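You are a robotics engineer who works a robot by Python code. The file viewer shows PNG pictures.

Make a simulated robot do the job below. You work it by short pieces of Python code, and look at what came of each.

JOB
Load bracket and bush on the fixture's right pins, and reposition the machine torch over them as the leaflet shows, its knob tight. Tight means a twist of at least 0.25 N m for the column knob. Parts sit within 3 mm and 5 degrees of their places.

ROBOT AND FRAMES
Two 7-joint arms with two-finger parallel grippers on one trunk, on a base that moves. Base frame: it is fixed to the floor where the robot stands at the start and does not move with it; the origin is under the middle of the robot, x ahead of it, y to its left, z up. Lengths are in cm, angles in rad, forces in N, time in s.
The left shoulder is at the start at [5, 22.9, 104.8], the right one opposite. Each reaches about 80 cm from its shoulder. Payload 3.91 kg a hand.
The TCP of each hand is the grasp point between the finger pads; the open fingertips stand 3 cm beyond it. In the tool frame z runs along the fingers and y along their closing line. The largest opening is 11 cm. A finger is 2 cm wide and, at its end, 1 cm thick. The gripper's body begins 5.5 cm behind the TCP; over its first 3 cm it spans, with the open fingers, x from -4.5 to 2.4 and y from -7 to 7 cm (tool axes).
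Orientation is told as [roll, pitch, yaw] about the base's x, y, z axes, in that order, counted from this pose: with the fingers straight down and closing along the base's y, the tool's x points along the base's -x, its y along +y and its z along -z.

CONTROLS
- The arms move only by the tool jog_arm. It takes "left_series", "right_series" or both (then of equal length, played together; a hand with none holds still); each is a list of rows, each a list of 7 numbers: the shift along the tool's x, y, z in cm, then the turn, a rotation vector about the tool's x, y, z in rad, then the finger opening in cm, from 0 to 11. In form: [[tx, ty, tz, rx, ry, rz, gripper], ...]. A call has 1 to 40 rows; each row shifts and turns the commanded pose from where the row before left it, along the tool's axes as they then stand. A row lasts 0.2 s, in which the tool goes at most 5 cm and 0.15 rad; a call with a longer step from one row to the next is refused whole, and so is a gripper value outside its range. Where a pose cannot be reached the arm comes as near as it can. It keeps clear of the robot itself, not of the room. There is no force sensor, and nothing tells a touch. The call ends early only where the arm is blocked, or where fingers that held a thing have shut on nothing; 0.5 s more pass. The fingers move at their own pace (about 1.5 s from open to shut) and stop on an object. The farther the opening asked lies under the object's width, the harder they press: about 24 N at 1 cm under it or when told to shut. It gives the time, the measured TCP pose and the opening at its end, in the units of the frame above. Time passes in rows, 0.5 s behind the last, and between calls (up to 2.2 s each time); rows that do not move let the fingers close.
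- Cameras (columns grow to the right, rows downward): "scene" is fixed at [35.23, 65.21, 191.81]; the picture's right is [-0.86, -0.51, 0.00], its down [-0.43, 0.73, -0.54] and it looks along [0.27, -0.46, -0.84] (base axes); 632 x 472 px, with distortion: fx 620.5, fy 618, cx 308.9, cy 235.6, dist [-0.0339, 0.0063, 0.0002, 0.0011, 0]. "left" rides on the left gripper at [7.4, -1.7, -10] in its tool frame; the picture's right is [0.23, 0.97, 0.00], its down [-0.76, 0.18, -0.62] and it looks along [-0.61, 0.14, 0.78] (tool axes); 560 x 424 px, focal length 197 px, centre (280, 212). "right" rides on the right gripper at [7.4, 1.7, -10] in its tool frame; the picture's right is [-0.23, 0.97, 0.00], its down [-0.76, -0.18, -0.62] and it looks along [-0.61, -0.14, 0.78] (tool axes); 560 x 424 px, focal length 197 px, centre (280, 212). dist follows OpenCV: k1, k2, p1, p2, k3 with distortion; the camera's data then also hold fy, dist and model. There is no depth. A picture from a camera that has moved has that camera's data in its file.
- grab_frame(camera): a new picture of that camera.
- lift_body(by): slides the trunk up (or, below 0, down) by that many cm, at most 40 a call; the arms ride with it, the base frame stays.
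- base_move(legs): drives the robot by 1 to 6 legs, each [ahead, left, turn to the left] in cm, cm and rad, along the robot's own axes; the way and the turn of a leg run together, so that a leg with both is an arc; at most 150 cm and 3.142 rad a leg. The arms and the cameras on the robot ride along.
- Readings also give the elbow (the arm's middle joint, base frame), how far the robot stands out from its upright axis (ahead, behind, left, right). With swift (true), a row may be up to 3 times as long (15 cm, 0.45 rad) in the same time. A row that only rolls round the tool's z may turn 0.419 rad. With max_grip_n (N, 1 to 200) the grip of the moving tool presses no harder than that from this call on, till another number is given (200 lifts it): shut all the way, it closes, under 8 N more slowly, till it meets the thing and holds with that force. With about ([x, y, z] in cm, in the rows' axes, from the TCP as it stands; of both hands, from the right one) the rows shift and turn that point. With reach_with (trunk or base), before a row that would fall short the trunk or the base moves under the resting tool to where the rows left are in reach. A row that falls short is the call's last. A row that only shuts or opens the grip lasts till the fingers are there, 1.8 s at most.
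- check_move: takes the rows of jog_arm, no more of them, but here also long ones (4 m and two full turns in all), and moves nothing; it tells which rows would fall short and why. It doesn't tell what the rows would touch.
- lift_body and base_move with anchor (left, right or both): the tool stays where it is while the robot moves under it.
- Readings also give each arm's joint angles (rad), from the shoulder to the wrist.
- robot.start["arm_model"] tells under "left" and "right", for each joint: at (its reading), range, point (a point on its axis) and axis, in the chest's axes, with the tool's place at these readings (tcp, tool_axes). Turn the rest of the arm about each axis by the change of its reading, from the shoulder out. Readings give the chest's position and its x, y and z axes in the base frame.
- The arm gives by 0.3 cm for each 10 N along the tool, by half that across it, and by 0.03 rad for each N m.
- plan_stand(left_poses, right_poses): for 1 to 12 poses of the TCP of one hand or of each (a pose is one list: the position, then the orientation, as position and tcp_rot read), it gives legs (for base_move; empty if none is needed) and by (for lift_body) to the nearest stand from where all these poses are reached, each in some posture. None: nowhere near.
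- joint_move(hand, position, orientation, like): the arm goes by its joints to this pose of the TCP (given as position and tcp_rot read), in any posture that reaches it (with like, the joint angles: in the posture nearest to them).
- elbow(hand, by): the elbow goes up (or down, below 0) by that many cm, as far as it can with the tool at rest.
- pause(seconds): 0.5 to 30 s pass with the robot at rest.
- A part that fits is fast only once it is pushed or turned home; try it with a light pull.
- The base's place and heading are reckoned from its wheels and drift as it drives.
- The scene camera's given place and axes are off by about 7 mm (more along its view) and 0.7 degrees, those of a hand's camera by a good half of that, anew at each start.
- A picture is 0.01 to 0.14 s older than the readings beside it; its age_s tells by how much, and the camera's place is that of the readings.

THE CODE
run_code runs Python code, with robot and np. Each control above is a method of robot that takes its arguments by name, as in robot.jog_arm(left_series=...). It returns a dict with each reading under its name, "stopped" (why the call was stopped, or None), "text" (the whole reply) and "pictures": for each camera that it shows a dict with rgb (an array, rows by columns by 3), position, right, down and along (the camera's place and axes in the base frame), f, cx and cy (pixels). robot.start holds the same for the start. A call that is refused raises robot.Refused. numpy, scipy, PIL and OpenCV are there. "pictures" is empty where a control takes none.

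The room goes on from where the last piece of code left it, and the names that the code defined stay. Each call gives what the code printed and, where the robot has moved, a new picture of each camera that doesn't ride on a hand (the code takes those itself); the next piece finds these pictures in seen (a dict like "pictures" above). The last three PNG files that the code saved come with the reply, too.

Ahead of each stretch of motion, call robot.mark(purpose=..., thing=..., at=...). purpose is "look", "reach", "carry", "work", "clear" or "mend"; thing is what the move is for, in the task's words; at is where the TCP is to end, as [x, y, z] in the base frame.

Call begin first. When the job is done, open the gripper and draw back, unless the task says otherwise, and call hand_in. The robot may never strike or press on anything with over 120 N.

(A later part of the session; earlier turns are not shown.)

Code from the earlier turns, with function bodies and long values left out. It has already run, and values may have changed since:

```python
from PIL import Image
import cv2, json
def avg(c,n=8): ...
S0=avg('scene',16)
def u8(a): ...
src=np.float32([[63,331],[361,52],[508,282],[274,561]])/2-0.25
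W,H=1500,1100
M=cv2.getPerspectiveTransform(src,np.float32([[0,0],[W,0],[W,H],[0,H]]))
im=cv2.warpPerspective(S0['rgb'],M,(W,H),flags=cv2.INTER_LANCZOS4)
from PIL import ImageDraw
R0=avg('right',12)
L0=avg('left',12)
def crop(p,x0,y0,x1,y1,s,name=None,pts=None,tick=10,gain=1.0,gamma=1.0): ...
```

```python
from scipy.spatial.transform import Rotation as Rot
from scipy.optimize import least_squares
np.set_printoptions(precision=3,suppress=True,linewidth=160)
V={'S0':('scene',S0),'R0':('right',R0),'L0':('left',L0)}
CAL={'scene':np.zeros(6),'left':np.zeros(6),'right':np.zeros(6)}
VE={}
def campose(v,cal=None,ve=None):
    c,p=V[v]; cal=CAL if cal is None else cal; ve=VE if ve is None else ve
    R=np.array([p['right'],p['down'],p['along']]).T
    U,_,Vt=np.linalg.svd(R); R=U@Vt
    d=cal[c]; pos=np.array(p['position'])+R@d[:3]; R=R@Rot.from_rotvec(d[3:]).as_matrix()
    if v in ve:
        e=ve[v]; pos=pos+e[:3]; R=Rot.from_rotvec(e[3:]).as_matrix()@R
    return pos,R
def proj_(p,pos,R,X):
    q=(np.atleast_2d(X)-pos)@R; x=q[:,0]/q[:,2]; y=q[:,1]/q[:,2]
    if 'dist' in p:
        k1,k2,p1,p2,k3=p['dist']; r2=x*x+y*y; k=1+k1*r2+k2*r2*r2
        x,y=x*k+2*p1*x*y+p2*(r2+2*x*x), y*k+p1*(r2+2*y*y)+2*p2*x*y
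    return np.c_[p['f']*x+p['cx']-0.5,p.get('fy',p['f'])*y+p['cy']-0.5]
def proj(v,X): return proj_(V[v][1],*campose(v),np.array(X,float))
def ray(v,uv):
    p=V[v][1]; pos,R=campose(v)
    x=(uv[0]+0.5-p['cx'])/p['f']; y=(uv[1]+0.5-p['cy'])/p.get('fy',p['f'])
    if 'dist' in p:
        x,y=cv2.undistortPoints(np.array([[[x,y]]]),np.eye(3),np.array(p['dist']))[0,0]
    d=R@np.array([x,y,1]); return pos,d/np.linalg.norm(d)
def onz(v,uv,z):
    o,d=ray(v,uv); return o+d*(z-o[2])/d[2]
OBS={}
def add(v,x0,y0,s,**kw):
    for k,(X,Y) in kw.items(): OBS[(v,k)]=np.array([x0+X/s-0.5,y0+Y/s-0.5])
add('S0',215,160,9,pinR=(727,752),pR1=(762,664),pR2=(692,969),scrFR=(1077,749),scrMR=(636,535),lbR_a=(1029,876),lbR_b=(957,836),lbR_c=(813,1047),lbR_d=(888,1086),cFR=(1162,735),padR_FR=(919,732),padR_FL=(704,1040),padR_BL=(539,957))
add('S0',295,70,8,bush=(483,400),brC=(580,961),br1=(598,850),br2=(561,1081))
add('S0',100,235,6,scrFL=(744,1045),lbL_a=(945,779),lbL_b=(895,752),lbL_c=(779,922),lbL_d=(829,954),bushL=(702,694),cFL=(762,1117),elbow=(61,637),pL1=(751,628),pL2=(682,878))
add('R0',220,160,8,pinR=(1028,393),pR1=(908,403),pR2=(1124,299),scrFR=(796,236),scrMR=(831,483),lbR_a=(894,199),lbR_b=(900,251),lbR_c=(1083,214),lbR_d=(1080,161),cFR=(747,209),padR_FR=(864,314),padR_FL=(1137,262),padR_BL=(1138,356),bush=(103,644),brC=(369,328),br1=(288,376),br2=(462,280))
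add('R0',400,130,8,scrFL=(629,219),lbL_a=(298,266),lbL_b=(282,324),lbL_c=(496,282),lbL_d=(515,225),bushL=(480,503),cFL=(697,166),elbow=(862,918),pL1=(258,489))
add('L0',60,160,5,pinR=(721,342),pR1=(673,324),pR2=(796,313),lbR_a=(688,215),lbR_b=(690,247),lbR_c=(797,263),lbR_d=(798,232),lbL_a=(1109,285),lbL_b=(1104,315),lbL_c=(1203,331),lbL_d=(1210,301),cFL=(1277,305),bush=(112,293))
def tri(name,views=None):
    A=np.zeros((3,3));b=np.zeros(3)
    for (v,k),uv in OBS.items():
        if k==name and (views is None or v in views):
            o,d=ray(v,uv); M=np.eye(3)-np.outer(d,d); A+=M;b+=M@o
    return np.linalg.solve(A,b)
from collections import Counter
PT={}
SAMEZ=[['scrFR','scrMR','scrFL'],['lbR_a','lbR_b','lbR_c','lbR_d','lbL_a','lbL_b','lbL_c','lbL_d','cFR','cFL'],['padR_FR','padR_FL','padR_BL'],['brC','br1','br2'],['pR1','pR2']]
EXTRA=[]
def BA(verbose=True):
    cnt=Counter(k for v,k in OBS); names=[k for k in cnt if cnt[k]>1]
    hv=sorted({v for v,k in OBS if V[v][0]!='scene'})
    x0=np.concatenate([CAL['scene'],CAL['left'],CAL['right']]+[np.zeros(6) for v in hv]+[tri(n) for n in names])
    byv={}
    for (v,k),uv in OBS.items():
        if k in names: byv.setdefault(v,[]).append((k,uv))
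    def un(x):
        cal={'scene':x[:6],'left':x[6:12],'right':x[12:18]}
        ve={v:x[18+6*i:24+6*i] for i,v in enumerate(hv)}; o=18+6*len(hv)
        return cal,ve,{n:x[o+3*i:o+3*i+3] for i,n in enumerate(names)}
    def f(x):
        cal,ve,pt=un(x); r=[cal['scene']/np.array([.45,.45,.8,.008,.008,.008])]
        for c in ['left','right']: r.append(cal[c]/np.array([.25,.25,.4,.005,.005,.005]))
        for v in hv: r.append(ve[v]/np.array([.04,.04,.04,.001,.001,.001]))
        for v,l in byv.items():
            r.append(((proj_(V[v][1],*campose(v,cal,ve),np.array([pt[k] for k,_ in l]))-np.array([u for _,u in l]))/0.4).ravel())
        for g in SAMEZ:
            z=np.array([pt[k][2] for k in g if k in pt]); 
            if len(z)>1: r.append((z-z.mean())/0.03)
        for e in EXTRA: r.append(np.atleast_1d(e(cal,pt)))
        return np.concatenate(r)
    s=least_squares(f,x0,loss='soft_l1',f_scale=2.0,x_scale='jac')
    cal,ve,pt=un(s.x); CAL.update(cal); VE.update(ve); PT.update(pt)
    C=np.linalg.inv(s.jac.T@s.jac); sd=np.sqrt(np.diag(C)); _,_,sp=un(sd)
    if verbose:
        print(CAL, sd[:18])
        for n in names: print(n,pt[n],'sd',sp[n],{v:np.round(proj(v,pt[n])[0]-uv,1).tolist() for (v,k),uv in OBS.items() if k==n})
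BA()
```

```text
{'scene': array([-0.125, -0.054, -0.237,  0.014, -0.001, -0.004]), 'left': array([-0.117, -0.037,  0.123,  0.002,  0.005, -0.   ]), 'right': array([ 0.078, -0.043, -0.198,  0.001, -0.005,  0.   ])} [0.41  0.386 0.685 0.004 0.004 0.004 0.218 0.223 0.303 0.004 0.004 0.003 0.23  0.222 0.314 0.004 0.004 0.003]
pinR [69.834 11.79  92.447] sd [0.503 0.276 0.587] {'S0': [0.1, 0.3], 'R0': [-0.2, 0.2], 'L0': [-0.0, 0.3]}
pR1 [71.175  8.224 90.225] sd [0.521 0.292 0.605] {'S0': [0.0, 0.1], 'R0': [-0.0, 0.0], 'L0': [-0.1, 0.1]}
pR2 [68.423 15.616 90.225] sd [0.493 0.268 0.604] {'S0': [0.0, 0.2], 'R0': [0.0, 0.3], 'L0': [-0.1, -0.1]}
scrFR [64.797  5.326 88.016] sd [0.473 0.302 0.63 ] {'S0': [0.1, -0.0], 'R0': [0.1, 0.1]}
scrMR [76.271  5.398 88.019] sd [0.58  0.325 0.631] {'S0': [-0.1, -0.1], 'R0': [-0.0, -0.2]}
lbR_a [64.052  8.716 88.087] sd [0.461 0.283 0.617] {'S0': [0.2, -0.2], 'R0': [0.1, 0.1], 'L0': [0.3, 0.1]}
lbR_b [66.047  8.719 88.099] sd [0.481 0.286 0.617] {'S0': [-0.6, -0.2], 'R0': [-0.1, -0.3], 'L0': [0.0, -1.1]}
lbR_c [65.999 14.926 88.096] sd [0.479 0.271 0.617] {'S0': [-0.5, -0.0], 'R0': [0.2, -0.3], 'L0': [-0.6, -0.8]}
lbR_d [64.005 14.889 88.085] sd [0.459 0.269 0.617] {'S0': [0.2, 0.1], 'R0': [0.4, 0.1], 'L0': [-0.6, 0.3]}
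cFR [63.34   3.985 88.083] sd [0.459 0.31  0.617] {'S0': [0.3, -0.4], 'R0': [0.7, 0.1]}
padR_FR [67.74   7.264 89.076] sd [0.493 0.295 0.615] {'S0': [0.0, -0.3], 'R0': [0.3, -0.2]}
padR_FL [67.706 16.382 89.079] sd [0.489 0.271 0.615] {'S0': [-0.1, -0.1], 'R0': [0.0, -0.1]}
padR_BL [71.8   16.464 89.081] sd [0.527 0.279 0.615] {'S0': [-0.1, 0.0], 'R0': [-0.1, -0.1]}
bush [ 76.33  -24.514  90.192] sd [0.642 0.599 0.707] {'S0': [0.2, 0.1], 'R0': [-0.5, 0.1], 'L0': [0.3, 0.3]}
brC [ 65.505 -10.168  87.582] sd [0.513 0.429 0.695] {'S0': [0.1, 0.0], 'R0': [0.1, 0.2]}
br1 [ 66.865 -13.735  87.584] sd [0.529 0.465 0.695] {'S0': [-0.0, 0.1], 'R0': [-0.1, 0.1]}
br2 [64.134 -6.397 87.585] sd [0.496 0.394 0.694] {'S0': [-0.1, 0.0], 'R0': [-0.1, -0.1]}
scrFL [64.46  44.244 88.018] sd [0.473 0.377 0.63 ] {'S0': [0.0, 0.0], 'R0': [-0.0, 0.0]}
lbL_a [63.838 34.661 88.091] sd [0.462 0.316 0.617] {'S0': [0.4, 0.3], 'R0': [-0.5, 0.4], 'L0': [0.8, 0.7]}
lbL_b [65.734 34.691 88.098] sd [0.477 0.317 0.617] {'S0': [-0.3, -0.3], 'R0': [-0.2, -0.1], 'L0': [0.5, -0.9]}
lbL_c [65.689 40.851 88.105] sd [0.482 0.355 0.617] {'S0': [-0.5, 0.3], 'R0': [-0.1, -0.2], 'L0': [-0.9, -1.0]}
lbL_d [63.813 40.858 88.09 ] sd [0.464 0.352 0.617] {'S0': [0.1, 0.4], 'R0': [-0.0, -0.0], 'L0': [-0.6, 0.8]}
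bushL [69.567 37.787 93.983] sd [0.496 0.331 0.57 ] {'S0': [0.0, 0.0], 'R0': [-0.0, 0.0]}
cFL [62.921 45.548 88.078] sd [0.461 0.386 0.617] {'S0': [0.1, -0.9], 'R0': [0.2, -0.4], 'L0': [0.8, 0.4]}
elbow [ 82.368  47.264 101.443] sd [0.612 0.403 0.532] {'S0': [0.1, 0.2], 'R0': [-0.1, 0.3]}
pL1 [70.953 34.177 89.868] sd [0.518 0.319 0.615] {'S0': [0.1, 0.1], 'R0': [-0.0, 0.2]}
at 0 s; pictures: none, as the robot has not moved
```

```python
def px(x0,y0,s,X,Y): return np.array([x0+X/s-0.5,y0+Y/s-0.5])
def vert(v,uv,xy):
    o,d=ray(v,uv); t=np.dot(np.array(xy)[:2]-o[:2],d[:2])/np.dot(d[:2],d[:2]); return o+t*d
a=lambda X,Y:px(215,160,9,X,Y); b=lambda X,Y:px(295,70,8,X,Y); c=lambda X,Y:px(100,235,6,X,Y)
zp=88.05
print('plate bottom FR',vert('S0',a(1160,772),PT['cFR']),vert('R0',px(220,160,8,743,186),PT['cFR']))
q=onz('S0',a(303,752),zp);print('pedR FL bottom',q); t=vert('S0',a(286,620),q);print('top',t)
for X,Y in [(286,620),(103,535),(402,471)]: print(onz('S0',a(X,Y),t[2]))
q=onz('S0',a(262,560),t[2]);print('colR FL bottom',q); t2=vert('S0',a(227,310),q);print(t2)
for X,Y in [(227,310),(136,264),(291,236)]: print(onz('S0',a(X,Y),t2[2]))
cc=(onz('S0',a(136,264),t2[2])+onz('S0',a(291,236),t2[2]))/2; print('colR',cc,'stud top',vert('S0',a(203,194),cc))
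q=onz('S0',c(417,682),zp);print('pedL FL',q)
print([vert('S0',c(*u),q) for u in [(381,603),(375,592),(345,525),(315,463)]])
for u in [(315,463),(184,390),(285,264),(416,336),(61,637),(163,619),(299,361)]: print(onz('S0',c(*u),102.3))
q=onz('S0',c(557,330),zp);print('holster',q,vert('S0',c(486,111),q))
print('bush bottom',vert('S0',b(472,510),PT['bush']))
for z in (87.5,88.5):
  print('knobA',onz('S0',a(352,110),z),np.linalg.norm(onz('S0',a(265,115),z)-onz('S0',a(440,115),z)),'knobB',onz('S0',b(204,135),z),np.linalg.norm(onz('S0',b(133,138),z)-onz('S0',b(273,138),z)))
def ortho(v,z,x0,x1,y0,y1,s,name=None):
    xs=np.arange(x1,x0,-1/s); ys=np.arange(y1,y0,-1/s)
    Y,X=np.meshgrid(ys,xs); uv=proj(v,np.c_[X.ravel(),Y.ravel(),np.full(X.size,z)]).reshape(*X.shape,2).astype(np.float32)
    im=Image.fromarray(u8(cv2.remap(V[v][1]['rgb'].astype(np.float32),uv[...,0],uv[...,1],cv2.INTER_CUBIC))); d=ImageDraw.Draw(im)
    st=5 if s<30 else 1
    for y in np.arange(np.ceil(y0/st)*st,y1,st): d.line([(y1-y)*s,0,(y1-y)*s,8],fill='yellow'); d.text(((y1-y)*s+2,8),'%g'%y,fill='yellow')
    for x in np.arange(np.ceil(x0/st)*st,x1,st): d.line([0,(x1-x)*s,8,(x1-x)*s],fill='yellow'); d.text((10,(x1-x)*s-5),'%g'%x,fill='yellow')
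    if name: im.save(name)
    return im
ortho('S0',86.3,45,125,-50,75,10,'o.png')
crop(S0,0,330,220,472,6,'c1.png')
```

```text
plate bottom FR [63.363  3.995 86.411] [63.35   3.866 86.438]
pedR FL bottom [79.471 14.173 88.05 ]
top [79.429 14.137 93.28 ]
[79.429 14.137 93.28 ]
[84.062 14.31  93.28 ]
[79.447  9.59  93.28 ]
colR FL bottom [80.744 13.103 93.28 ]
[ 80.7    13.065 102.177]
[ 80.7    13.065 102.177]
[ 82.95   13.036 102.177]
[ 80.646  10.83  102.177]
colR [ 81.798  11.933 102.177] stud top [ 81.83   11.961 104.02 ]
pedL FL [79.203 40.19  88.05 ]
[array([79.184, 40.157, 93.738]), array([79.194, 40.174, 94.519]), array([79.173, 40.138, 98.908]), array([ 79.181,  40.152, 102.759])]
[ 79.407  40.022 102.3  ]
[ 83.85   40.116 102.3  ]
[ 83.969  35.618 102.3  ]
[ 79.453  35.556 102.3  ]
[ 81.95  47.42 102.3 ]
[ 79.986  45.649 102.3  ]
[ 81.722  37.809 102.3  ]
holster [82.75  28.359 88.05 ] [ 82.739  28.345 101.281]
bush bottom [ 76.392 -24.486  85.711]
knobA [88.937 -2.023 87.5  ] 4.210287332370025 knobB [ 89.86  -32.264  87.5  ] 4.202603857052031
knobA [88.423 -1.379 88.5  ] 4.170012508349022 knobB [ 89.338 -31.33   88.5  ] 4.162402531724071
at 0 s; pictures: o.png, c1.png
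```

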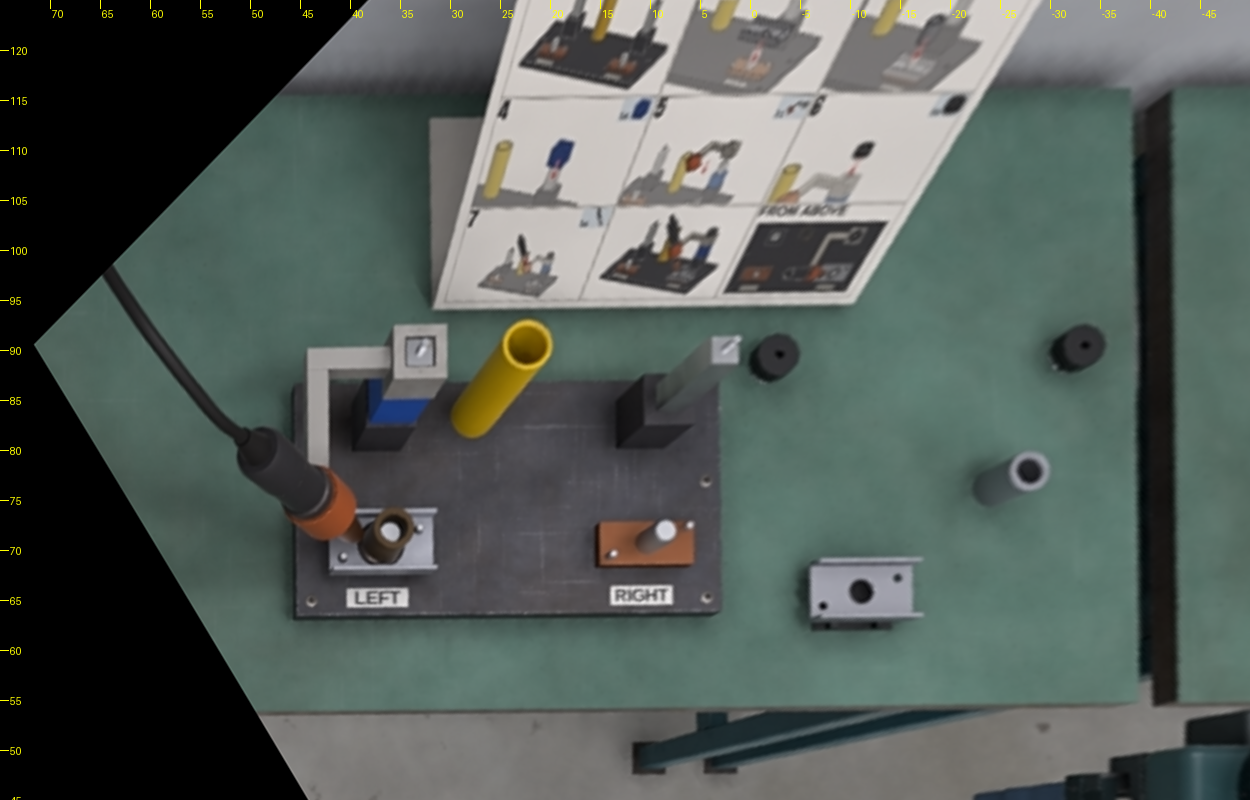

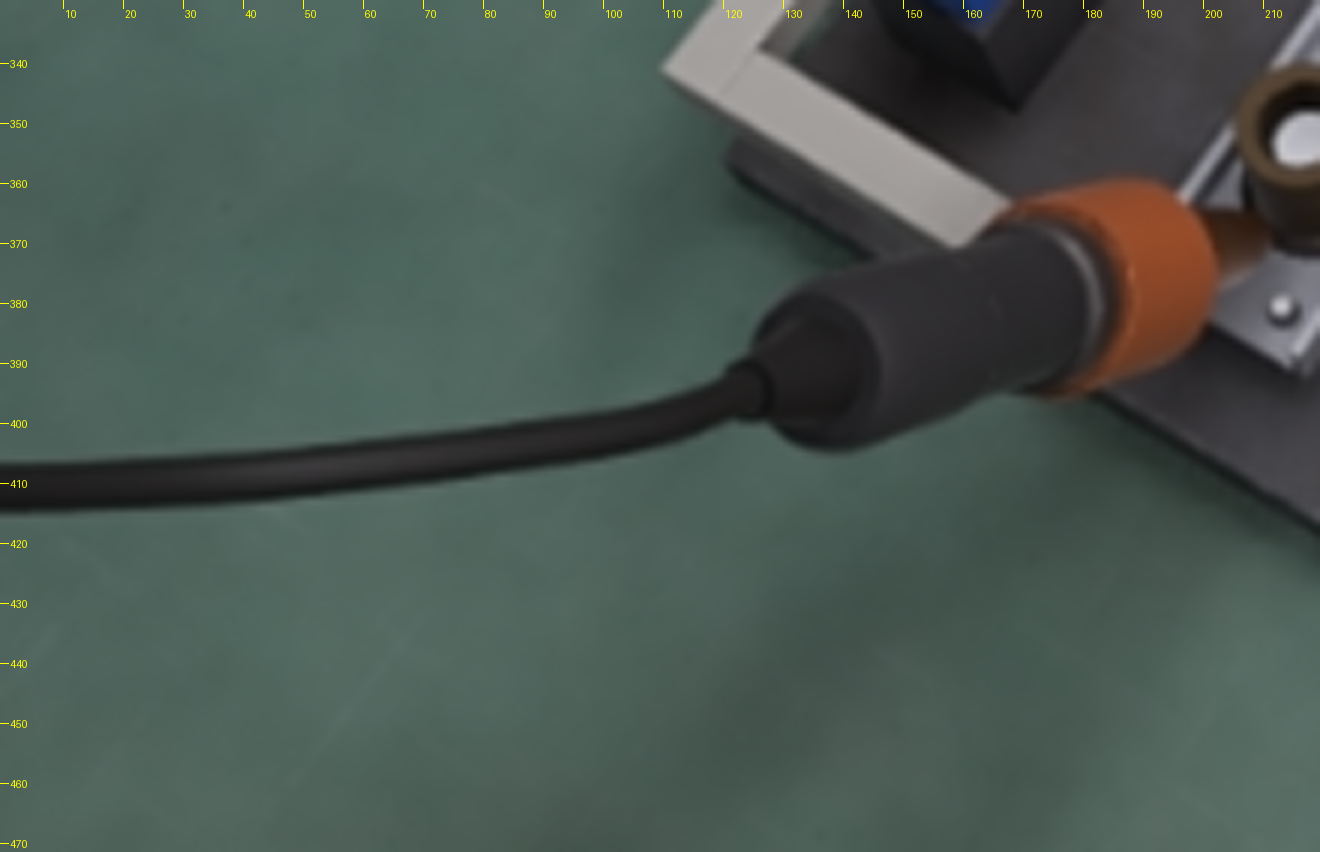

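```python
def onp(v,uv,ax,val):
    o,d=ray(v,uv); return o+d*(val-o[ax])/d[ax]
for y in (5,10): print('knee',onp('S0',(525,383),1,y),onp('S0',(507,378),1,y))
print('wheel',onz('S0',(540,445),5), onz('L0',(256,35),5), onz('R0',(222,20),5))
print('legs',onz('L0',(337,139),0),onz('L0',(170,101),0),onz('R0',(416,73),0),onz('R0',(234,122),0), 'table left corner', onz('L0',(413,211),86))
d=lambda X,Y:px(0,330,6,X,Y); e=lambda X,Y:px(400,130,8,X,Y)
for n,u in dict(top=d(745,390),hend=d(818,370),collar=d(1045,305),tube_top=d(1060,297),tube_bot=d(1140,258),noz=d(1250,235)).items(): print(n,onp('S0',u,0,69.5))
for n,u in dict(tip=e(545,452),nozend=e(730,505),tube_bot=e(865,532),tube_top=e(1135,610),col=e(1225,635)).items(): print(n,onp('R0',u,0,69.5))
h=np.pi/2
rp=[[65.5,-10.1,90,0,0,h],[69.8,11.9,91.5,0,0,h],[76.3,-24.5,90,0,0,0],[69.8,11.9,94,0,0,0.5],[88.7,-1.8,89.5,0,0,0],[81.8,11.9,108,0,0,0],[81.6,37.8,97,0,-0.7,0],[81.6,37.8,110,0,-0.7,0]]
lp=[[81.6,37.8,101,0,-0.6,0],[81.8,11.9,101,0,-0.6,0],[82.7,28.3,110,0,-h,0],[82.7,28.3,127,0,-h,0]]
print(robot.plan_stand(left_poses=lp,right_poses=rp)['text'])
print(robot.plan_stand(right_poses=rp)['text'])
```

```text
knee [19.652  5.    70.383] [23.041  5.    68.628]
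knee [20.948 10.    80.464] [24.057 10.    78.854]
wheel [  0.681 -11.369   5.   ] [19.852 11.787  5.   ] [ 15.352 -22.408   5.   ]
legs [59.271 73.467  0.   ] [ 61.375 -34.759   0.   ] [59.554 73.254  0.   ] [ 60.219 -35.111   0.   ] table left corner [53.371 75.713 86.   ]
top [ 69.5    54.585 113.634]
hend [ 69.5    53.028 111.088]
collar [ 69.5    47.368 102.003]
tube_top [ 69.5    46.899 101.483]
tube_bot [69.5   44.327 98.413]
noz [69.5   40.795 92.235]
tip [69.5   40.703 92.229]
nozend [69.5   42.963 95.997]
tube_bot [69.5   44.783 97.992]
tube_top [ 69.5    47.303 102.338]
col [ 69.5    48.078 103.592]
legs: [[37.5, 22.5, 0.0]]
by: 10.0
legs: [[37.5, 30.0, 0.0]]
by: 0.0
at 0 s; pictures: scene
```

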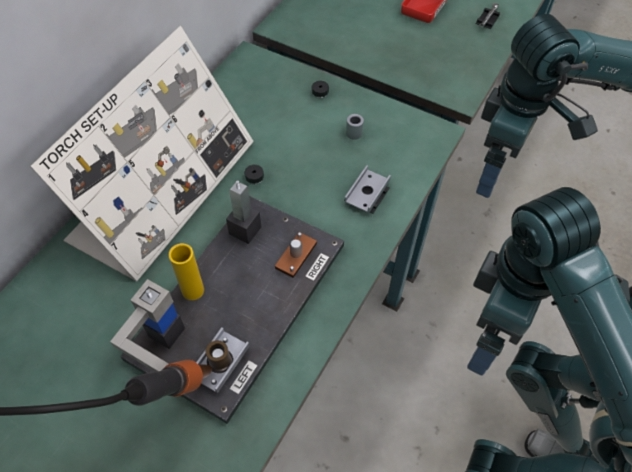

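```python
AM=robot.start['arm_model']
R0T=np.diag([-1.,1,-1])
def RPY(r,p,y): return Rot.from_euler('xyz',[r,p,y]).as_matrix()@R0T
def toRPY(R): return Rot.from_matrix(R@R0T).as_euler('xyz')
def rod(a,t):
    K=np.array([[0,-a[2],a[1]],[a[2],0,-a[0]],[-a[1],a[0],0]]); return np.eye(3)+np.sin(t)*K+(1-np.cos(t))*K@K
AMn={s:dict(at=np.array(m['at']),rng=np.array(m['range']),pt=np.array(m['point']),ax=np.array(m['axis'])/np.linalg.norm(m['axis'],axis=1)[:,None],tcp=np.array(m['tcp']),T=np.array(m['tool_axes']).T) for s,m in AM.items()}
def fk(s,q,jac=False):
    m=AMn[s]; R=np.eye(3); t=np.zeros(3); P=[];A=[]
    for i in range(7):
        P.append(R@m['pt'][i]+t); A.append(R@m['ax'][i])
        Ri=rod(m['ax'][i],q[i]-m['at'][i]); t=t+R@(m['pt'][i]-Ri@m['pt'][i]); R=R@Ri
    p=R@m['tcp']+t; P=np.array(P);A=np.array(A)
    if jac: return p,R@m['T'],np.r_[np.cross(A,p-P).T,20*A.T],P
    return p,R@m['T'],P
def ik(s,p,R,q0,it=60,center=0.05):
    m=AMn[s]; q=np.array(q0,float); lo,hi=m['rng'].T; mid=(lo+hi)/2
    for k in range(it):
        pp,RR,J,P=fk(s,q,True); e=np.r_[p-pp,20*Rot.from_matrix(R@RR.T).as_rotvec()]
        Ji=J.T@np.linalg.inv(J@J.T+1.0*np.eye(6)); dq=Ji@e
        if k<it-10: dq=dq+(np.eye(7)-Ji@J)@(center*(np.exp(-(q-lo)/0.25)-np.exp(-(hi-q)/0.25)))*4
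        n=np.abs(dq).max(); q=np.clip(q+dq*min(1,0.3/(n+1e-9)),lo,hi)
    return q,np.linalg.norm(e),min((q-lo).min(),(hi-q).min()),P[3]
rng=np.random.default_rng(0)
def bestik(s,pose,chest,n=5):
    out=[]
    for k in range(n):
        q0=AMn[s]['at'] if k==0 else rng.uniform(*AMn[s]['rng'].T)*0.6
        r=ik(s,np.array(pose[:3])-chest,RPY(*pose[3:]),q0); out.append(r)
    out.sort(key=lambda r:(round(r[1],1),-r[2])); return out[0]
for chest in ([30,20,105],[30,20,115],[30,20,123],[34,20,118]):
    chest=np.array(chest,float); print(chest)
    for s,L in (('right',rp),('left',lp)):
        for p in L:
            q,e,mg,el=bestik(s,p,chest); print(s,np.array(p),q,'err %.1f mg %.2f'%(e,mg),el+chest)
crop(S0,440,290,632,472,6,'c1.png',gamma=0.6)
```

```text
[ 30.  20. 105.]
right [ 65.5   -10.1    90.      0.      0.      1.571] [-0.536  2.062  0.505  2.187 -1.267  1.266  2.387] err 0.0 mg 0.33 [ 44.389 -29.778 117.42 ]
right [69.8   11.9   91.5    0.     0.     1.571] [ 1.802  0.539 -1.656  1.922  1.769 -1.536 -0.2  ] err 0.0 mg 0.47 [ 61.926 -17.107 111.164]
right [ 76.3 -24.5  90.    0.    0.    0. ] [-0.708  2.135  0.445  1.529  2.024 -1.273  0.205] err 0.0 mg 0.43 [ 47.609 -28.638 116.976]
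right [69.8 11.9 94.   0.   0.   0.5] [ 2.008  0.515 -1.815  1.904 -1.217  1.434 -2.325] err 0.0 mg 0.57 [ 60.499 -16.49  116.4  ]
right [88.7 -1.8 89.5  0.   0.   0. ] [ 1.78   0.511 -1.849  1.118  1.811 -1.496  0.572] err 0.0 mg 0.51 [ 62.475 -16.4   110.266]
right [ 81.8  11.9 108.    0.    0.    0. ] [ 2.192  0.242 -1.909  1.121 -0.961  1.692 -2.329] err 0.0 mg 0.32 [ 60.231  -8.499 122.231]
right [81.6 37.8 97.   0.  -0.7  0. ] [ 1.729 -0.306 -1.534  1.13   1.019 -1.53   1.438] err 0.0 mg 0.10 [ 63.579   8.347 109.647]
right [ 81.6  37.8 110.    0.   -0.7   0. ] [ 2.146 -0.363 -1.667  0.894 -1.629  1.458 -1.875] err 0.0 mg 0.04 [ 58.818   9.967 120.23 ]
left [ 81.6  37.8 101.    0.   -0.6   0. ] [ 1.748  0.8   -1.402  1.929  1.25  -1.542  1.108] err 0.0 mg 0.46 [ 57.577  63.775 109.395]
left [ 81.8  11.9 101.    0.   -0.6   0. ] [ 1.904  0.008 -1.596  1.415  1.311 -1.504  1.418] err 0.0 mg 0.41 [ 64.317  41.163 115.113]
left [ 82.7    28.3   110.      0.     -1.571   0.   ] [ 0.822  0.087 -0.607  2.149 -0.344 -1.47   0.554] err 0.0 mg 0.36 [58.812 44.476 85.118]
left [ 82.7    28.3   127.      0.     -1.571   0.   ] [ 1.713  0.394 -0.965  1.89   0.34  -1.637  1.003] err 0.0 mg 0.37 [ 63.795  53.289 110.263]
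[ 30.  20. 115.]
right [ 65.5   -10.1    90.      0.      0.      1.571] [ 0.843  1.235 -0.966  2.174  1.335 -1.619 -0.708] err 0.0 mg 0.34 [ 44.535 -31.625 108.017]
right [69.8   11.9   91.5    0.     0.     1.571] [ 1.601  0.53  -1.752  1.927  1.538 -1.406 -0.174] err 0.0 mg 0.59 [ 62.728 -16.891 115.489]
right [ 76.3 -24.5  90.    0.    0.    0. ] [ 0.892  1.143 -0.839  1.518  1.302 -1.652  0.265] err 0.0 mg 0.36 [ 46.897 -30.486 107.108]
right [69.8 11.9 94.   0.   0.   0.5] [ 1.741  0.519 -1.83   1.936  1.649 -1.357  0.889] err 0.0 mg 0.58 [ 62.55  -16.613 119.218]
right [88.7 -1.8 89.5  0.   0.   0. ] [ 1.573  0.507 -1.81   1.099 -1.459  1.359 -2.561] err 0.0 mg 0.44 [ 63.043 -16.25  114.576]
right [ 81.8  11.9 108.    0.    0.    0. ] [ 2.011  0.327 -1.872  1.327 -1.131  1.534 -2.214] err 0.0 mg 0.47 [ 62.364 -11.042 127.238]
right [81.6 37.8 97.   0.  -0.7  0. ] [ 1.425 -0.304 -1.515  1.149  0.708 -1.516  1.454] err 0.0 mg 0.10 [ 63.69    8.272 110.888]
right [ 81.6  37.8 110.    0.   -0.7   0. ] [ 1.82  -0.312 -1.543  1.099  1.113 -1.524  1.415] err 0.0 mg 0.09 [ 62.987   8.504 122.177]
left [ 81.6  37.8 101.    0.   -0.6   0. ] [ 1.27   0.786 -1.152  2.003  0.915 -1.572  1.081] err 0.0 mg 0.43 [ 57.397  63.538 108.899]
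left [ 81.8  11.9 101.    0.   -0.6   0. ] [ 1.379 -0.012 -1.299  1.489  0.749 -1.709  1.326] err 0.0 mg 0.30 [ 65.505  40.598 109.618]
left [ 82.7    28.3   110.      0.     -1.571   0.   ] [ 0.528  0.156 -0.662  2.148 -0.522 -1.225  0.683] err 0.0 mg 0.36 [51.885 46.509 89.18 ]
left [ 82.7    28.3   127.      0.     -1.571   0.   ] [ 1.075  0.09  -0.592  2.079 -0.202 -1.614  0.558] err 0.0 mg 0.39 [ 63.024  44.567 101.709]
[ 30.  20. 123.]
right [ 65.5   -10.1    90.      0.      0.      1.571] [ 0.501  1.124 -0.813  2.08   1.104 -1.542 -0.776] err 0.0 mg 0.43 [ 43.248 -30.238 110.775]
right [69.8   11.9   91.5    0.     0.     1.571] [ 1.174  0.524 -1.51   1.853  1.203 -1.533 -0.246] err 0.0 mg 0.47 [ 60.718 -16.698 112.37 ]
right [ 76.3 -24.5  90.    0.    0.    0. ] [ 1.141  1.159 -1.428  1.431  1.435 -1.299  0.278] err 0.0 mg 0.71 [ 48.045 -30.514 117.334]
right [69.8 11.9 94.   0.   0.   0.5] [ 1.584  0.489 -1.913  1.884 -1.666  1.248 -2.233] err 0.0 mg 0.63 [ 63.256 -15.797 122.705]
right [88.7 -1.8 89.5  0.   0.   0. ] [ 1.412  0.454 -1.797  0.985 -1.528  1.245 -2.601] err 0.0 mg 0.40 [ 63.279 -14.739 118.005]
right [ 81.8  11.9 108.    0.    0.    0. ] [ 1.85   0.354 -1.865  1.399 -1.277  1.43  -2.157] err 0.0 mg 0.58 [ 63.741 -11.865 130.642]
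right [81.6 37.8 97.   0.  -0.7  0. ] [ 1.135 -0.325 -1.42   1.072  0.385 -1.467  1.375] err 0.0 mg 0.08 [ 61.194   8.858 111.148]
right [ 81.6  37.8 110.    0.   -0.7   0. ] [ 1.705 -0.306 -1.679  1.155  1.047 -1.428  1.53 ] err 0.0 mg 0.10 [ 63.724   8.336 126.676]
left [ 81.6  37.8 101.    0.   -0.6   0. ] [ 0.777  0.635 -0.799  1.982  0.564 -1.617  0.873] err 0.0 mg 0.39 [ 54.078  60.149 105.584]
left [ 81.8  11.9 101.    0.   -0.6   0. ] [ 1.536  0.006 -1.731  1.468 -2.199  1.377 -1.564] err 0.0 mg 0.41 [ 65.979  41.123 121.603]
left [ 82.7    28.3   110.      0.     -1.571   0.   ] [ 0.424  0.288 -0.783  2.064 -0.681 -1.099  0.961] err 0.0 mg 0.45 [48.68  50.357 96.129]
left [ 82.7    28.3   127.      0.     -1.571   0.   ] [ 0.839  0.158 -0.665  2.154 -0.327 -1.476  0.641] err 0.0 mg 0.36 [ 58.964  46.573 103.583]
[ 34.  20. 118.]
right [ 65.5   -10.1    90.      0.      0.      1.571] [-0.81   2.102  0.296  2.288  1.471 -0.9   -0.526] err 0.0 mg 0.23 [ 52.058 -29.322 127.808]
right [69.8   11.9   91.5    0.     0.     1.571] [ 1.372  0.565 -1.613  2.054  1.353 -1.518 -0.073] err 0.0 mg 0.46 [ 65.693 -17.813 112.531]
right [ 76.3 -24.5  90.    0.    0.    0. ] [ 0.633  1.228 -0.688  1.664  1.295 -1.571  0.304] err 0.0 mg 0.44 [ 47.106 -31.669 109.547]
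right [69.8 11.9 94.   0.   0.   0.5] [ 1.53   0.562 -1.699  2.072  1.468 -1.456  1.018] err 0.0 mg 0.44 [ 66.255 -17.738 116.642]
right [88.7 -1.8 89.5  0.   0.   0. ] [ 1.541  0.61  -1.837  1.322 -1.524  1.291 -2.433] err 0.0 mg 0.57 [ 65.49  -19.068 116.696]
right [ 81.8  11.9 108.    0.    0.    0. ] [ 1.995  0.409 -1.869  1.56  -1.18   1.463 -2.07 ] err 0.0 mg 0.54 [ 65.858 -13.476 129.475]
right [81.6 37.8 97.   0.  -0.7  0. ] [ 1.295 -0.289 -1.503  1.288  0.576 -1.612  1.52 ] err 0.0 mg 0.11 [ 67.085   7.84  110.207]
right [ 81.6  37.8 110.    0.   -0.7   0. ] [ 1.846 -0.289 -1.635  1.287  1.163 -1.516  1.601] err 0.0 mg 0.11 [ 67.086   7.838 125.794]
left [ 81.6  37.8 101.    0.   -0.6   0. ] [ 1.659  0.888 -1.718  2.16   0.983 -1.321  1.372] err 0.0 mg 0.35 [ 60.032  65.703 119.572]
left [ 81.8  11.9 101.    0.   -0.6   0. ] [ 1.728  0.014 -1.769  1.636 -2.032  1.414 -1.438] err 0.0 mg 0.42 [ 69.7    41.374 122.471]
left [ 82.7    28.3   110.      0.     -1.571   0.   ] [ 0.326  0.123 -0.667  2.255 -0.649 -1.165  0.646] err 0.0 mg 0.26 [50.384 45.486 89.216]
left [ 82.7    28.3   127.      0.     -1.571   0.   ] [ 0.939  0.052 -0.612  2.244 -0.312 -1.677  0.505] err 0.0 mg 0.27 [ 64.993  43.372 101.002]
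at 0 s; pictures: c1.png
```

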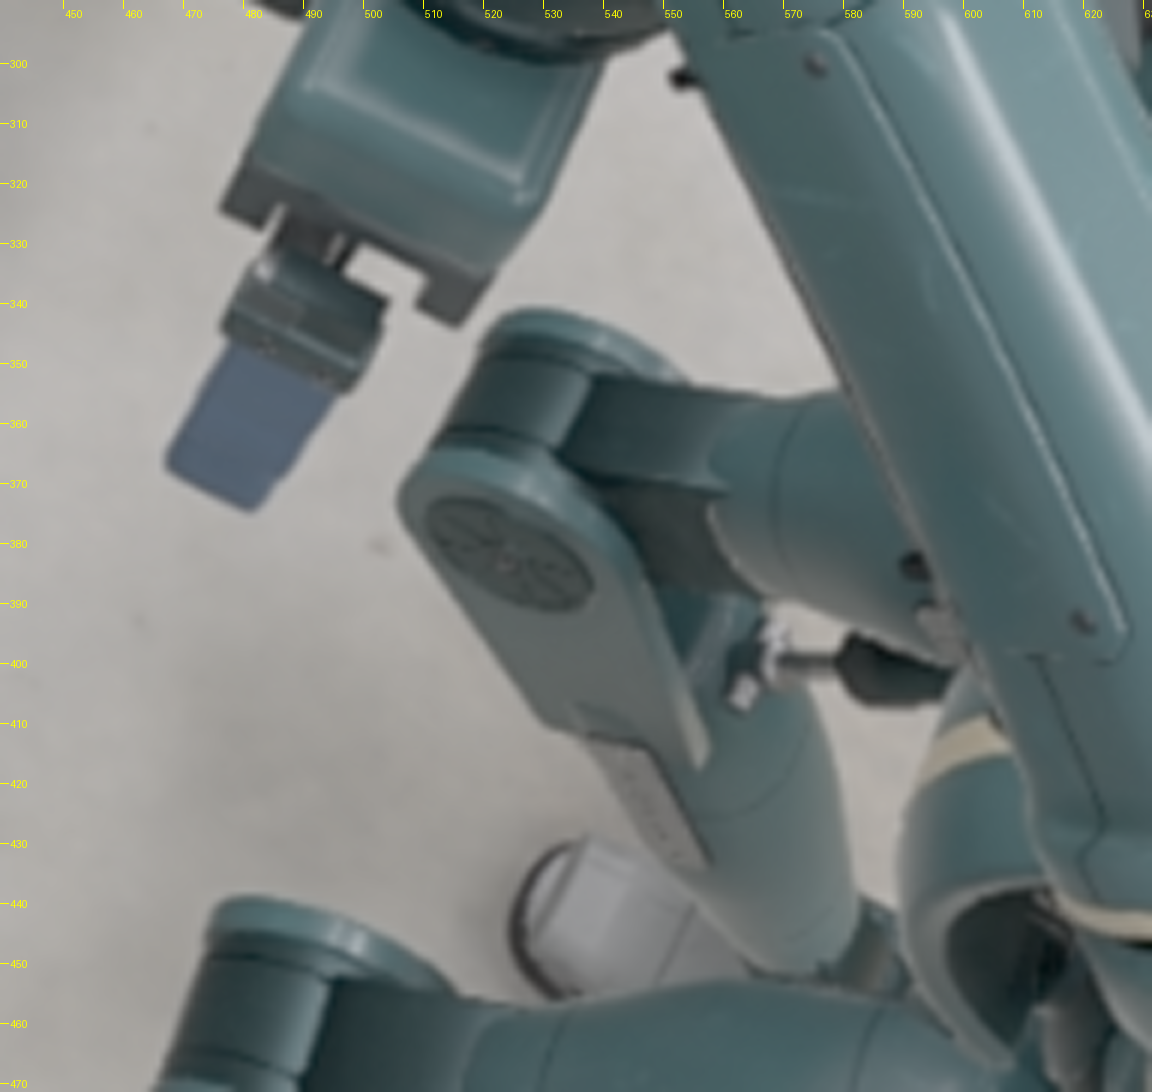

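```python
def Rx(t): return rod([1,0,0],t)
def Rz(t): return rod([0,0,1],t)
qn=np.array([1.2,0.6,-1.4,1.9,-1.6,1.2,-1.8])
tilt=np.radians(33)
for chest in ([27,23,105],[27,23,117],[27,23,125]):
  chest=np.array(chest,float); print(chest)
  for phi,psi in [(30,0),(30,-25),(30,-45)]:
    Rv=RPY(0,-np.radians(90-phi),np.radians(psi)); Rh=Rx(-tilt)@Rv; aa=np.array([0,np.sin(tilt),np.cos(tilt)])
    g=np.array([69.5,50.5,107.]); q=qn; print(' ',phi,psi)
    for p,R in [(g-9*Rh[:,2],Rh),(g,Rh),(g+14*aa,Rh),([82.7,28.3,121],Rv),([82.7,28.3,107],Rv),(g+[0,-26,0]+14*aa,Rh),(g+[0,-26,0],Rh),(g+[0,-26,0]-8*Rh[:,2],Rh)]:
        q,e,mg,el=ik('left',np.array(p)-chest,R,q); print('    ',np.round(p),np.round(q,2),'e%.1f m%.2f'%(e,mg),np.round(el+chest))
```

```text
[ 27.  23. 105.]
  30 0
     [ 62.  53. 111.] [ 1.65  1.85 -0.93  2.51 -1.51  0.97 -1.95] e0.0 m0.00 [ 25.  76. 106.]
     [ 70.  50. 107.] [ 1.47  1.57 -1.02  2.42 -1.92  0.92 -1.76] e0.0 m0.09 [ 34.  77. 106.]
     [ 70.  58. 119.] [ 1.64  1.51 -0.81  2.06 -1.51  1.2  -2.16] e0.0 m0.45 [ 35.  77. 107.]
     [ 83.  28. 121.] [ 2.2   0.37 -1.56  1.56 -1.96  1.43 -1.93] e0.0 m0.58 [ 56.  55. 122.]
     [ 83.  28. 107.] [ 2.07  0.43 -1.77  1.84 -2.18  1.32 -1.6 ] e0.0 m0.68 [ 58.  57. 119.]
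     [ 70.  32. 119.] [ 2.22  0.78 -1.4   2.19 -1.88  1.35 -1.26] e0.0 m0.32 [ 50.  66. 119.]
     [ 70.  24. 107.] [ 2.13  0.51 -1.68  2.31 -2.25  1.36 -0.81] e0.0 m0.21 [ 56.  59. 120.]
     [ 63.  27. 110.] [ 2.31  0.57 -1.55  2.47 -2.    1.44 -0.76] e0.0 m0.05 [ 52.  61. 123.]
  30 -25
     [ 62.  56. 109.] [ 2.37  2.03 -1.79  2.35 -1.13  0.85 -2.87] e0.0 m0.13 [24. 75. 96.]
     [ 70.  50. 107.] [ 1.95  1.71 -1.67  2.32 -1.39  0.46 -2.64] e0.0 m0.20 [ 30.  77. 104.]
     [ 70.  58. 119.] [ 2.07  1.64 -1.41  1.97 -1.02  0.87 -2.86] e0.0 m0.15 [ 32.  77. 105.]
     [ 83.  28. 121.] [ 2.13  0.55 -1.49  1.61 -1.76  1.11 -2.36] e0.0 m0.64 [ 55.  60. 120.]
     [ 83.  28. 107.] [ 1.92  0.65 -1.61  1.89 -2.11  0.98 -2.08] e0.0 m0.63 [ 56.  63. 114.]
     [ 70.  32. 119.] [ 1.95  0.99 -1.25  2.29 -1.99  0.95 -1.63] e0.0 m0.23 [ 49.  71. 113.]
     [ 70.  24. 107.] [ 1.6   0.73 -1.34  2.41 -2.61  1.12 -1.32] e0.0 m0.11 [ 56.  65. 106.]
     [ 63.  29. 109.] [ 1.68  0.95 -1.23  2.51 -2.42  1.16 -1.3 ] e6.1 m0.00 [ 51.  70. 108.]
  30 -45
     [ 64.  58. 108.] [ 2.97  2.26 -2.33  2.12 -1.06  1.24 -3.  ] e8.8 m0.00 [30. 71. 87.]
     [ 70.  50. 107.] [ 2.97  1.96 -2.57  2.15 -1.    0.74 -3.  ] e7.3 m0.00 [32. 75. 94.]
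     [ 70.  58. 119.] [ 2.65  1.64 -2.09  1.82 -0.57  0.91 -3.  ] e9.5 m0.00 [ 33.  77. 104.]
     [ 83.  28. 121.] [ 1.99  0.6  -1.34  1.52 -1.47  1.02 -2.87] e0.0 m0.13 [ 56.  62. 116.]
     [ 83.  28. 107.] [ 1.86  0.73 -1.58  1.8  -1.71  0.71 -2.69] e0.0 m0.31 [ 55.  65. 112.]
     [ 70.  32. 119.] [ 1.86  1.11 -1.29  2.24 -1.79  0.52 -2.11] e0.0 m0.27 [ 47.  73. 110.]
     [ 70.  24. 107.] [ 1.13  0.77 -0.95  2.36 -2.49  0.76 -1.95] e0.0 m0.15 [54. 66. 96.]
     [ 65.  31. 108.] [ 0.99  1.08 -0.72  2.51 -2.28  0.68 -1.99] e2.3 m0.00 [46. 73. 97.]
[ 27.  23. 117.]
  30 0
     [ 62.  53. 111.] [ 1.39  2.08 -1.34  2.51 -2.08  0.49 -1.8 ] e8.6 m0.00 [ 19.  74. 120.]
     [ 70.  50. 107.] [ 1.45  1.64 -1.54  2.49 -2.55  0.64 -1.44] e0.0 m0.02 [ 32.  77. 117.]
     [ 70.  58. 119.] [ 1.55  1.77 -1.17  2.29 -1.64  0.75 -2.15] e0.0 m0.23 [ 28.  77. 118.]
     [ 83.  28. 121.] [ 2.03  0.44 -1.66  1.81 -2.18  1.39 -1.68] e0.0 m0.62 [ 58.  57. 130.]
     [ 83.  28. 107.] [ 1.89  0.4  -1.94  1.91 -2.46  1.29 -1.36] e0.0 m0.40 [ 60.  56. 126.]
     [ 70.  32. 119.] [ 2.03  0.83 -1.6   2.44 -2.26  1.31 -1.01] e0.0 m0.07 [ 52.  67. 127.]
     [ 70.  24. 107.] [ 1.97  0.4  -1.99  2.37 -2.66  1.39 -0.53] e0.0 m0.14 [ 59.  56. 128.]
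     [ 63.  27. 110.] [ 2.18  0.39 -1.95  2.51 -2.47  1.5  -0.37] e4.0 m0.00 [ 56.  56. 133.]
  30 -25
     [ 62.  56. 109.] [ 2.68  2.46 -2.28  2.39 -1.4   1.02 -3.  ] e2.7 m0.00 [23. 67. 96.]
     [ 70.  50. 107.] [ 1.76  1.73 -1.98  2.32 -1.41  0.09 -2.95] e0.0 m0.06 [ 29.  77. 116.]
     [ 70.  58. 119.] [ 2.53  1.88 -2.13  2.13 -1.14  0.74 -3.  ] e0.6 m0.00 [ 28.  76. 110.]
     [ 83.  28. 121.] [ 2.08  0.63 -1.75  1.86 -2.01  0.9  -2.06] e0.0 m0.65 [ 55.  63. 129.]
     [ 83.  28. 107.] [ 1.67  0.66 -1.7   1.96 -2.5   0.91 -1.89] e0.0 m0.36 [ 58.  63. 119.]
     [ 70.  32. 119.] [ 1.49  1.05 -1.21  2.48 -2.47  0.91 -1.5 ] e0.0 m0.03 [ 49.  72. 116.]
     [ 70.  24. 107.] [ 0.44  0.38 -0.7   2.41 -2.86  1.14 -2.15] e2.5 m0.00 [46. 56. 91.]
     [ 63.  29. 109.] [ 0.26  0.5  -0.55  2.51 -2.86  1.23 -2.16] e8.5 m0.00 [41. 60. 91.]
  30 -45
     [ 64.  58. 108.] [ 2.97  2.57 -2.35  2.11 -1.27  1.45 -3.  ] e11.6 m0.00 [29. 64. 92.]
     [ 70.  50. 107.] [ 2.97  2.57 -2.57  2.14 -1.39  1.15 -3.  ] e12.5 m0.00 [29. 64. 92.]
     [ 70.  58. 119.] [ 2.97  2.17 -2.53  1.99 -1.06  1.12 -3.  ] e13.5 m0.00 [ 31.  72. 101.]
     [ 83.  28. 121.] [ 2.02  0.72 -1.72  1.77 -1.58  0.65 -2.71] e0.0 m0.29 [ 54.  65. 127.]
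     [ 83.  28. 107.] [ 1.76  0.74 -1.82  1.87 -2.11  0.47 -2.4 ] e0.0 m0.60 [ 56.  65. 121.]
     [ 70.  32. 119.] [ 1.3   1.17 -1.13  2.39 -2.31  0.41 -1.95] e0.0 m0.12 [ 45.  74. 114.]
     [ 70.  24. 107.] [ 0.44  0.58 -0.67  2.32 -2.57  0.67 -2.48] e0.0 m0.19 [45. 62. 94.]
     [ 65.  31. 108.] [ 0.23  0.88 -0.47  2.51 -2.44  0.55 -2.46] e0.6 m0.00 [38. 69. 97.]
[ 27.  23. 125.]
  30 0
     [ 62.  53. 111.] [ 1.82  2.07 -2.11  2.51 -2.52  0.49 -1.81] e6.8 m0.00 [ 19.  74. 121.]
     [ 70.  50. 107.] [ 1.38  1.57 -1.82  2.43 -2.86  0.58 -1.08] e5.8 m0.00 [ 34.  77. 124.]
     [ 70.  58. 119.] [ 1.39  1.84 -1.35  2.34 -1.93  0.48 -2.03] e0.0 m0.17 [ 26.  76. 127.]
     [ 83.  28. 121.] [ 1.92  0.44 -1.78  1.89 -2.36  1.35 -1.52] e0.0 m0.51 [ 59.  57. 134.]
     [ 83.  28. 107.] [ 1.78  0.34 -2.09  1.87 -2.64  1.25 -1.19] e0.0 m0.23 [ 61.  55. 130.]
     [ 70.  32. 119.] [ 1.85  0.81 -1.76  2.51 -2.61  1.32 -0.88] e0.0 m0.00 [ 54.  67. 131.]
     [ 70.  24. 107.] [ 1.94  0.21 -2.29  2.31 -2.86  1.4  -0.22] e0.3 m0.00 [ 61.  51. 135.]
     [ 63.  27. 110.] [ 2.09  0.14 -2.27  2.51 -2.75  1.57 -0.07] e2.4 m0.00 [ 59.  49. 139.]
  30 -25
     [ 62.  56. 109.] [ 0.76  1.94 -1.45  2.3  -2.2  -0.46 -2.31] e0.0 m0.21 [ 26.  76. 132.]
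     [ 70.  50. 107.] [ 0.93  1.61 -1.48  2.22 -1.7  -0.23 -2.8 ] e0.0 m0.20 [ 33.  77. 125.]
     [ 70.  58. 119.] [ 0.33  2.06 -0.74  2.15 -2.25 -0.47 -1.85] e0.0 m0.36 [ 29.  74. 138.]
     [ 83.  28. 121.] [-0.99  2.57  1.06  1.94 -2.29  0.71 -1.7 ] e0.3 m0.00 [ 55.  61. 139.]
     [ 83.  28. 107.] [-1.15  2.57  0.87  1.93 -2.86  0.73 -1.22] e6.9 m0.00 [ 57.  62. 135.]
     [ 70.  32. 119.] [-1.15  2.1   1.12  2.51 -2.86  0.78 -0.94] e2.9 m0.00 [ 48.  72. 131.]
     [ 70.  24. 107.] [-1.15  2.57  0.67  2.46 -2.86  1.39 -0.26] e20.7 m0.00 [ 57.  62. 134.]
     [ 63.  29. 109.] [-1.15  2.57  0.25  2.51 -2.86  2.01  0.19] e37.4 m0.00 [ 57.  62. 134.]
  30 -45
     [ 64.  58. 108.] [ 2.96  2.57 -2.4   2.03 -1.33  1.43 -3.  ] e13.6 m0.00 [ 29.  64. 100.]
     [ 70.  50. 107.] [ 2.97  2.57 -2.57  2.04 -1.39  1.15 -3.  ] e15.1 m0.00 [ 29.  64. 100.]
     [ 70.  58. 119.] [ 2.97  2.48 -2.51  1.99 -1.25  1.3  -3.  ] e15.6 m0.00 [ 29.  66. 101.]
     [ 83.  28. 121.] [ 2.04  0.7  -1.99  1.85 -1.84  0.41 -2.47] e0.0 m0.53 [ 55.  65. 135.]
     [ 83.  28. 107.] [ 1.46  0.74 -1.7   1.83 -2.37  0.45 -2.36] e0.0 m0.49 [ 56.  65. 122.]
     [ 70.  32. 119.] [ 0.64  1.04 -0.72  2.38 -2.37  0.42 -2.27] e0.0 m0.13 [ 43.  72. 112.]
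     [ 70.  24. 107.] [ 0.27  0.6  -0.72  2.2  -2.6   0.43 -2.63] e0.0 m0.27 [ 40.  62. 100.]
     [ 65.  31. 108.] [ 0.04  0.88 -0.57  2.39 -2.52  0.3  -2.61] e0.0 m0.13 [ 35.  69. 104.]
at 0 s; pictures: none, as the robot has not moved
```

```python
for chest in ([26.5,22,105],):
  chest=np.array(chest,float); q=AMn['right']['at']
  for p in [[65.5,-10.1,105,0,0,-h],[65.5,-10.1,90,0,0,-h],[69.8,11.9,91.5,0,0,-h],[76.3,-24.5,98,0,0,-h],[76.3,-24.5,90,0,0,-h],[76.3,-24.5,90,0,0,-0.7],[74,37.8,104,0,-0.75,0],[80.6,37.8,97,0,-0.75,0],[80.6,37.8,110,0,-0.75,0],[72,28,110,0,-0.75,0],[80.6,11.9,110,0,-0.75,0],[88.7,-1.8,100,0,0,0],[88.7,-1.8,89.5,0,0,0],[88.7,-1.8,89.5,0,0,-h],[81.8,11.9,110,0,0,0],[81.8,11.9,106,0,0,-3]]:
    q,e,mg,el=ik('right',np.array(p[:3])-chest,RPY(*p[3:]),q); print(np.round(p,1),np.round(q,2),'e%.1f m%.2f'%(e,mg),np.round(el+chest))
  q=qn
  for p in [[77.5,46.5,102.5,0,-0.4,0],[77.5,46.5,110,0,-0.4,0],[68,56,112,0,-0.4,0],[66,30,112,0,-0.4,0],[77.5,20.5,110,0,-0.4,0],[77.5,20.5,102.5,0,-0.4,0]]:
    q,e,mg,el=ik('left',np.array(p[:3])-chest,RPY(*p[3:]),q); print(np.round(p,1),np.round(q,2),'e%.1f m%.2f'%(e,mg),np.round(el+chest))
```

```text
[ 65.5 -10.1 105.    0.    0.   -1.6] [ 2.4   1.11 -1.96  1.85 -1.13  1.82 -0.85] e0.0 m0.19 [ 43. -28. 116.]
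[ 65.5 -10.1  90.    0.    0.   -1.6] [ 1.92  1.25 -1.84  2.04 -1.44  1.58 -0.8 ] e0.0 m0.43 [ 43. -30. 109.]
[69.8 11.9 91.5  0.   0.  -1.6] [ 1.92  0.55 -1.83  1.81 -1.3   1.44 -0.36] e0.0 m0.57 [ 58. -15. 114.]
[ 76.3 -24.5  98.    0.    0.   -1.6] [ 2.07  1.06 -1.94  1.24 -1.37  1.71 -1.42] e0.0 m0.30 [ 47. -27. 112.]
[ 76.3 -24.5  90.    0.    0.   -1.6] [ 1.85  1.12 -1.85  1.31 -1.45  1.57 -1.39] e0.0 m0.43 [ 46. -28. 109.]
[ 76.3 -24.5  90.    0.    0.   -0.7] [ 1.83  1.12 -1.82  1.31 -1.46  1.58 -2.26] e0.0 m0.42 [ 46. -28. 108.]
[ 74.   37.8 104.    0.   -0.8   0. ] [ 2.1  -0.23 -1.69  1.34 -1.77  1.45 -1.55] e0.0 m0.17 [ 57.   8. 120.]
[80.6 37.8 97.   0.  -0.8  0. ] [ 1.84 -0.25 -1.71  1.16 -1.99  1.38 -1.66] e0.0 m0.15 [ 60.   9. 113.]
[ 80.6  37.8 110.    0.   -0.8   0. ] [ 2.1  -0.3  -1.64  0.94 -1.74  1.44 -1.89] e0.0 m0.10 [ 57.  10. 119.]
[ 72.   28.  110.    0.   -0.8   0. ] [ 2.28  0.09 -1.69  1.66 -1.62  1.46 -1.57] e0.0 m0.49 [ 55.  -2. 125.]
[ 80.6  11.9 110.    0.   -0.8   0. ] [ 2.17  0.53 -1.72  1.72 -1.74  1.37 -1.92] e0.0 m0.64 [ 55. -15. 120.]
[ 88.7  -1.8 100.    0.    0.    0. ] [ 1.89  0.34 -1.81  0.67 -1.28  1.72 -2.82] e0.0 m0.18 [ 60.  -9. 114.]
[88.7 -1.8 89.5  0.   0.   0. ] [ 1.71  0.42 -1.76  0.84 -1.39  1.56 -2.74] e0.0 m0.27 [ 60. -12. 109.]
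[88.7 -1.8 89.5  0.   0.  -1.6] [ 1.73  0.42 -1.82  0.84 -1.34  1.53 -1.17] e0.0 m0.47 [ 60. -12. 109.]
[ 81.8  11.9 110.    0.    0.    0. ] [ 2.16  0.17 -1.92  0.85 -0.98  1.78 -2.5 ] e0.0 m0.22 [ 58.  -4. 122.]
[ 81.8  11.9 106.    0.    0.   -3. ] [ 2.14  0.22 -1.97  0.99 -0.97  1.67  0.55] e0.0 m0.33 [ 58.  -6. 121.]
[ 77.5  46.5 102.5   0.   -0.4   0. ] [ 1.99  0.91 -1.64  1.78 -1.57  1.52 -2.27] e0.0 m0.49 [ 50.  68. 113.]
[ 77.5  46.5 110.    0.   -0.4   0. ] [ 2.22  0.83 -1.74  1.63 -1.4   1.57 -2.35] e0.0 m0.43 [ 50.  66. 118.]
[ 68.   56.  112.    0.   -0.4   0. ] [ 2.38  1.19 -1.7   1.86 -1.35  1.76 -2.46] e0.0 m0.24 [ 41.  73. 114.]
[ 66.   30.  112.    0.   -0.4   0. ] [ 2.4   0.52 -1.68  1.87 -1.19  1.57 -1.82] e0.0 m0.44 [ 50.  59. 125.]
[ 77.5  20.5 110.    0.   -0.4   0. ] [ 2.22  0.13 -1.75  1.3  -1.29  1.5  -2.  ] e0.0 m0.51 [ 56.  47. 123.]
[ 77.5  20.5 102.5   0.   -0.4   0. ] [ 2.09  0.17 -1.77  1.46 -1.43  1.41 -1.87] e0.0 m0.57 [ 58.  48. 120.]
at 0 s; pictures: none, as the robot has not moved
```

```python
robot.mark(purpose='reach',thing='bracket',at=[68.2,22.4,124])
r=robot.base_move(legs=[[26.5,22.5,0]]); print(r['text'])
ST=r
def snap(name,c,n=8):
    global ST
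    L=[robot.grab_frame(camera=c) for i in range(n)]
    p=dict(L[-1]['pictures'][c]); p['rgb']=np.mean([l['pictures'][c]['rgb'].astype(np.float32) for l in L],0)
    p['st']={k:v for k,v in ST.items() if k not in('pictures','text')}
    V[name]=(c,p); return p
S1=snap('S1','scene'); R1=snap('R1','right'); L1=snap('L1','left')
print(robot.grab_frame(camera='left')['text'])
def full(p,name,s=2,**k): return crop(p,0,0,p['rgb'].shape[1],p['rgb'].shape[0],s,name,tick=50,**k)
full(R1,'c1.png'); full(L1,'c2.png')
```

```text
time: 2.8
left_position: [59.07, 48.56, 125.94]
left_tcp_rot: [0.0, 0.0, -0.002]
left_grip_width: 10.98
left_joint angles: [-0.115, 2.534, 0.77, 1.426, -0.567, 2.011, -2.578]
left_elbow: [36.48, 61.58, 130.97]
right_position: [68.24, 22.13, 124.01]
right_tcp_rot: [0.001, 0.0, -0.002]
right_grip_width: 10.97
right_joint angles: [2.475, -0.017, -1.803, 0.815, -0.723, 2.011, -2.222]
right_elbow: [51.2, 1.82, 129.12]
trunk travel left (down, up): [-26.8, 23.5]
robot x, y, heading: [26.65, 22.52, -0.002]
stands out: [46.4, 29.5, 46.8, 29.5]
chest position: [26.68, 22.38, 104.86]
chest axes: [[1.0, -0.0018, -0.0001], [0.0018, 1.0, 0.0001], [0.0001, -0.0001, 1.0]]
taken
at 3 s; pictures: scene, c1.png, c2.png
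```

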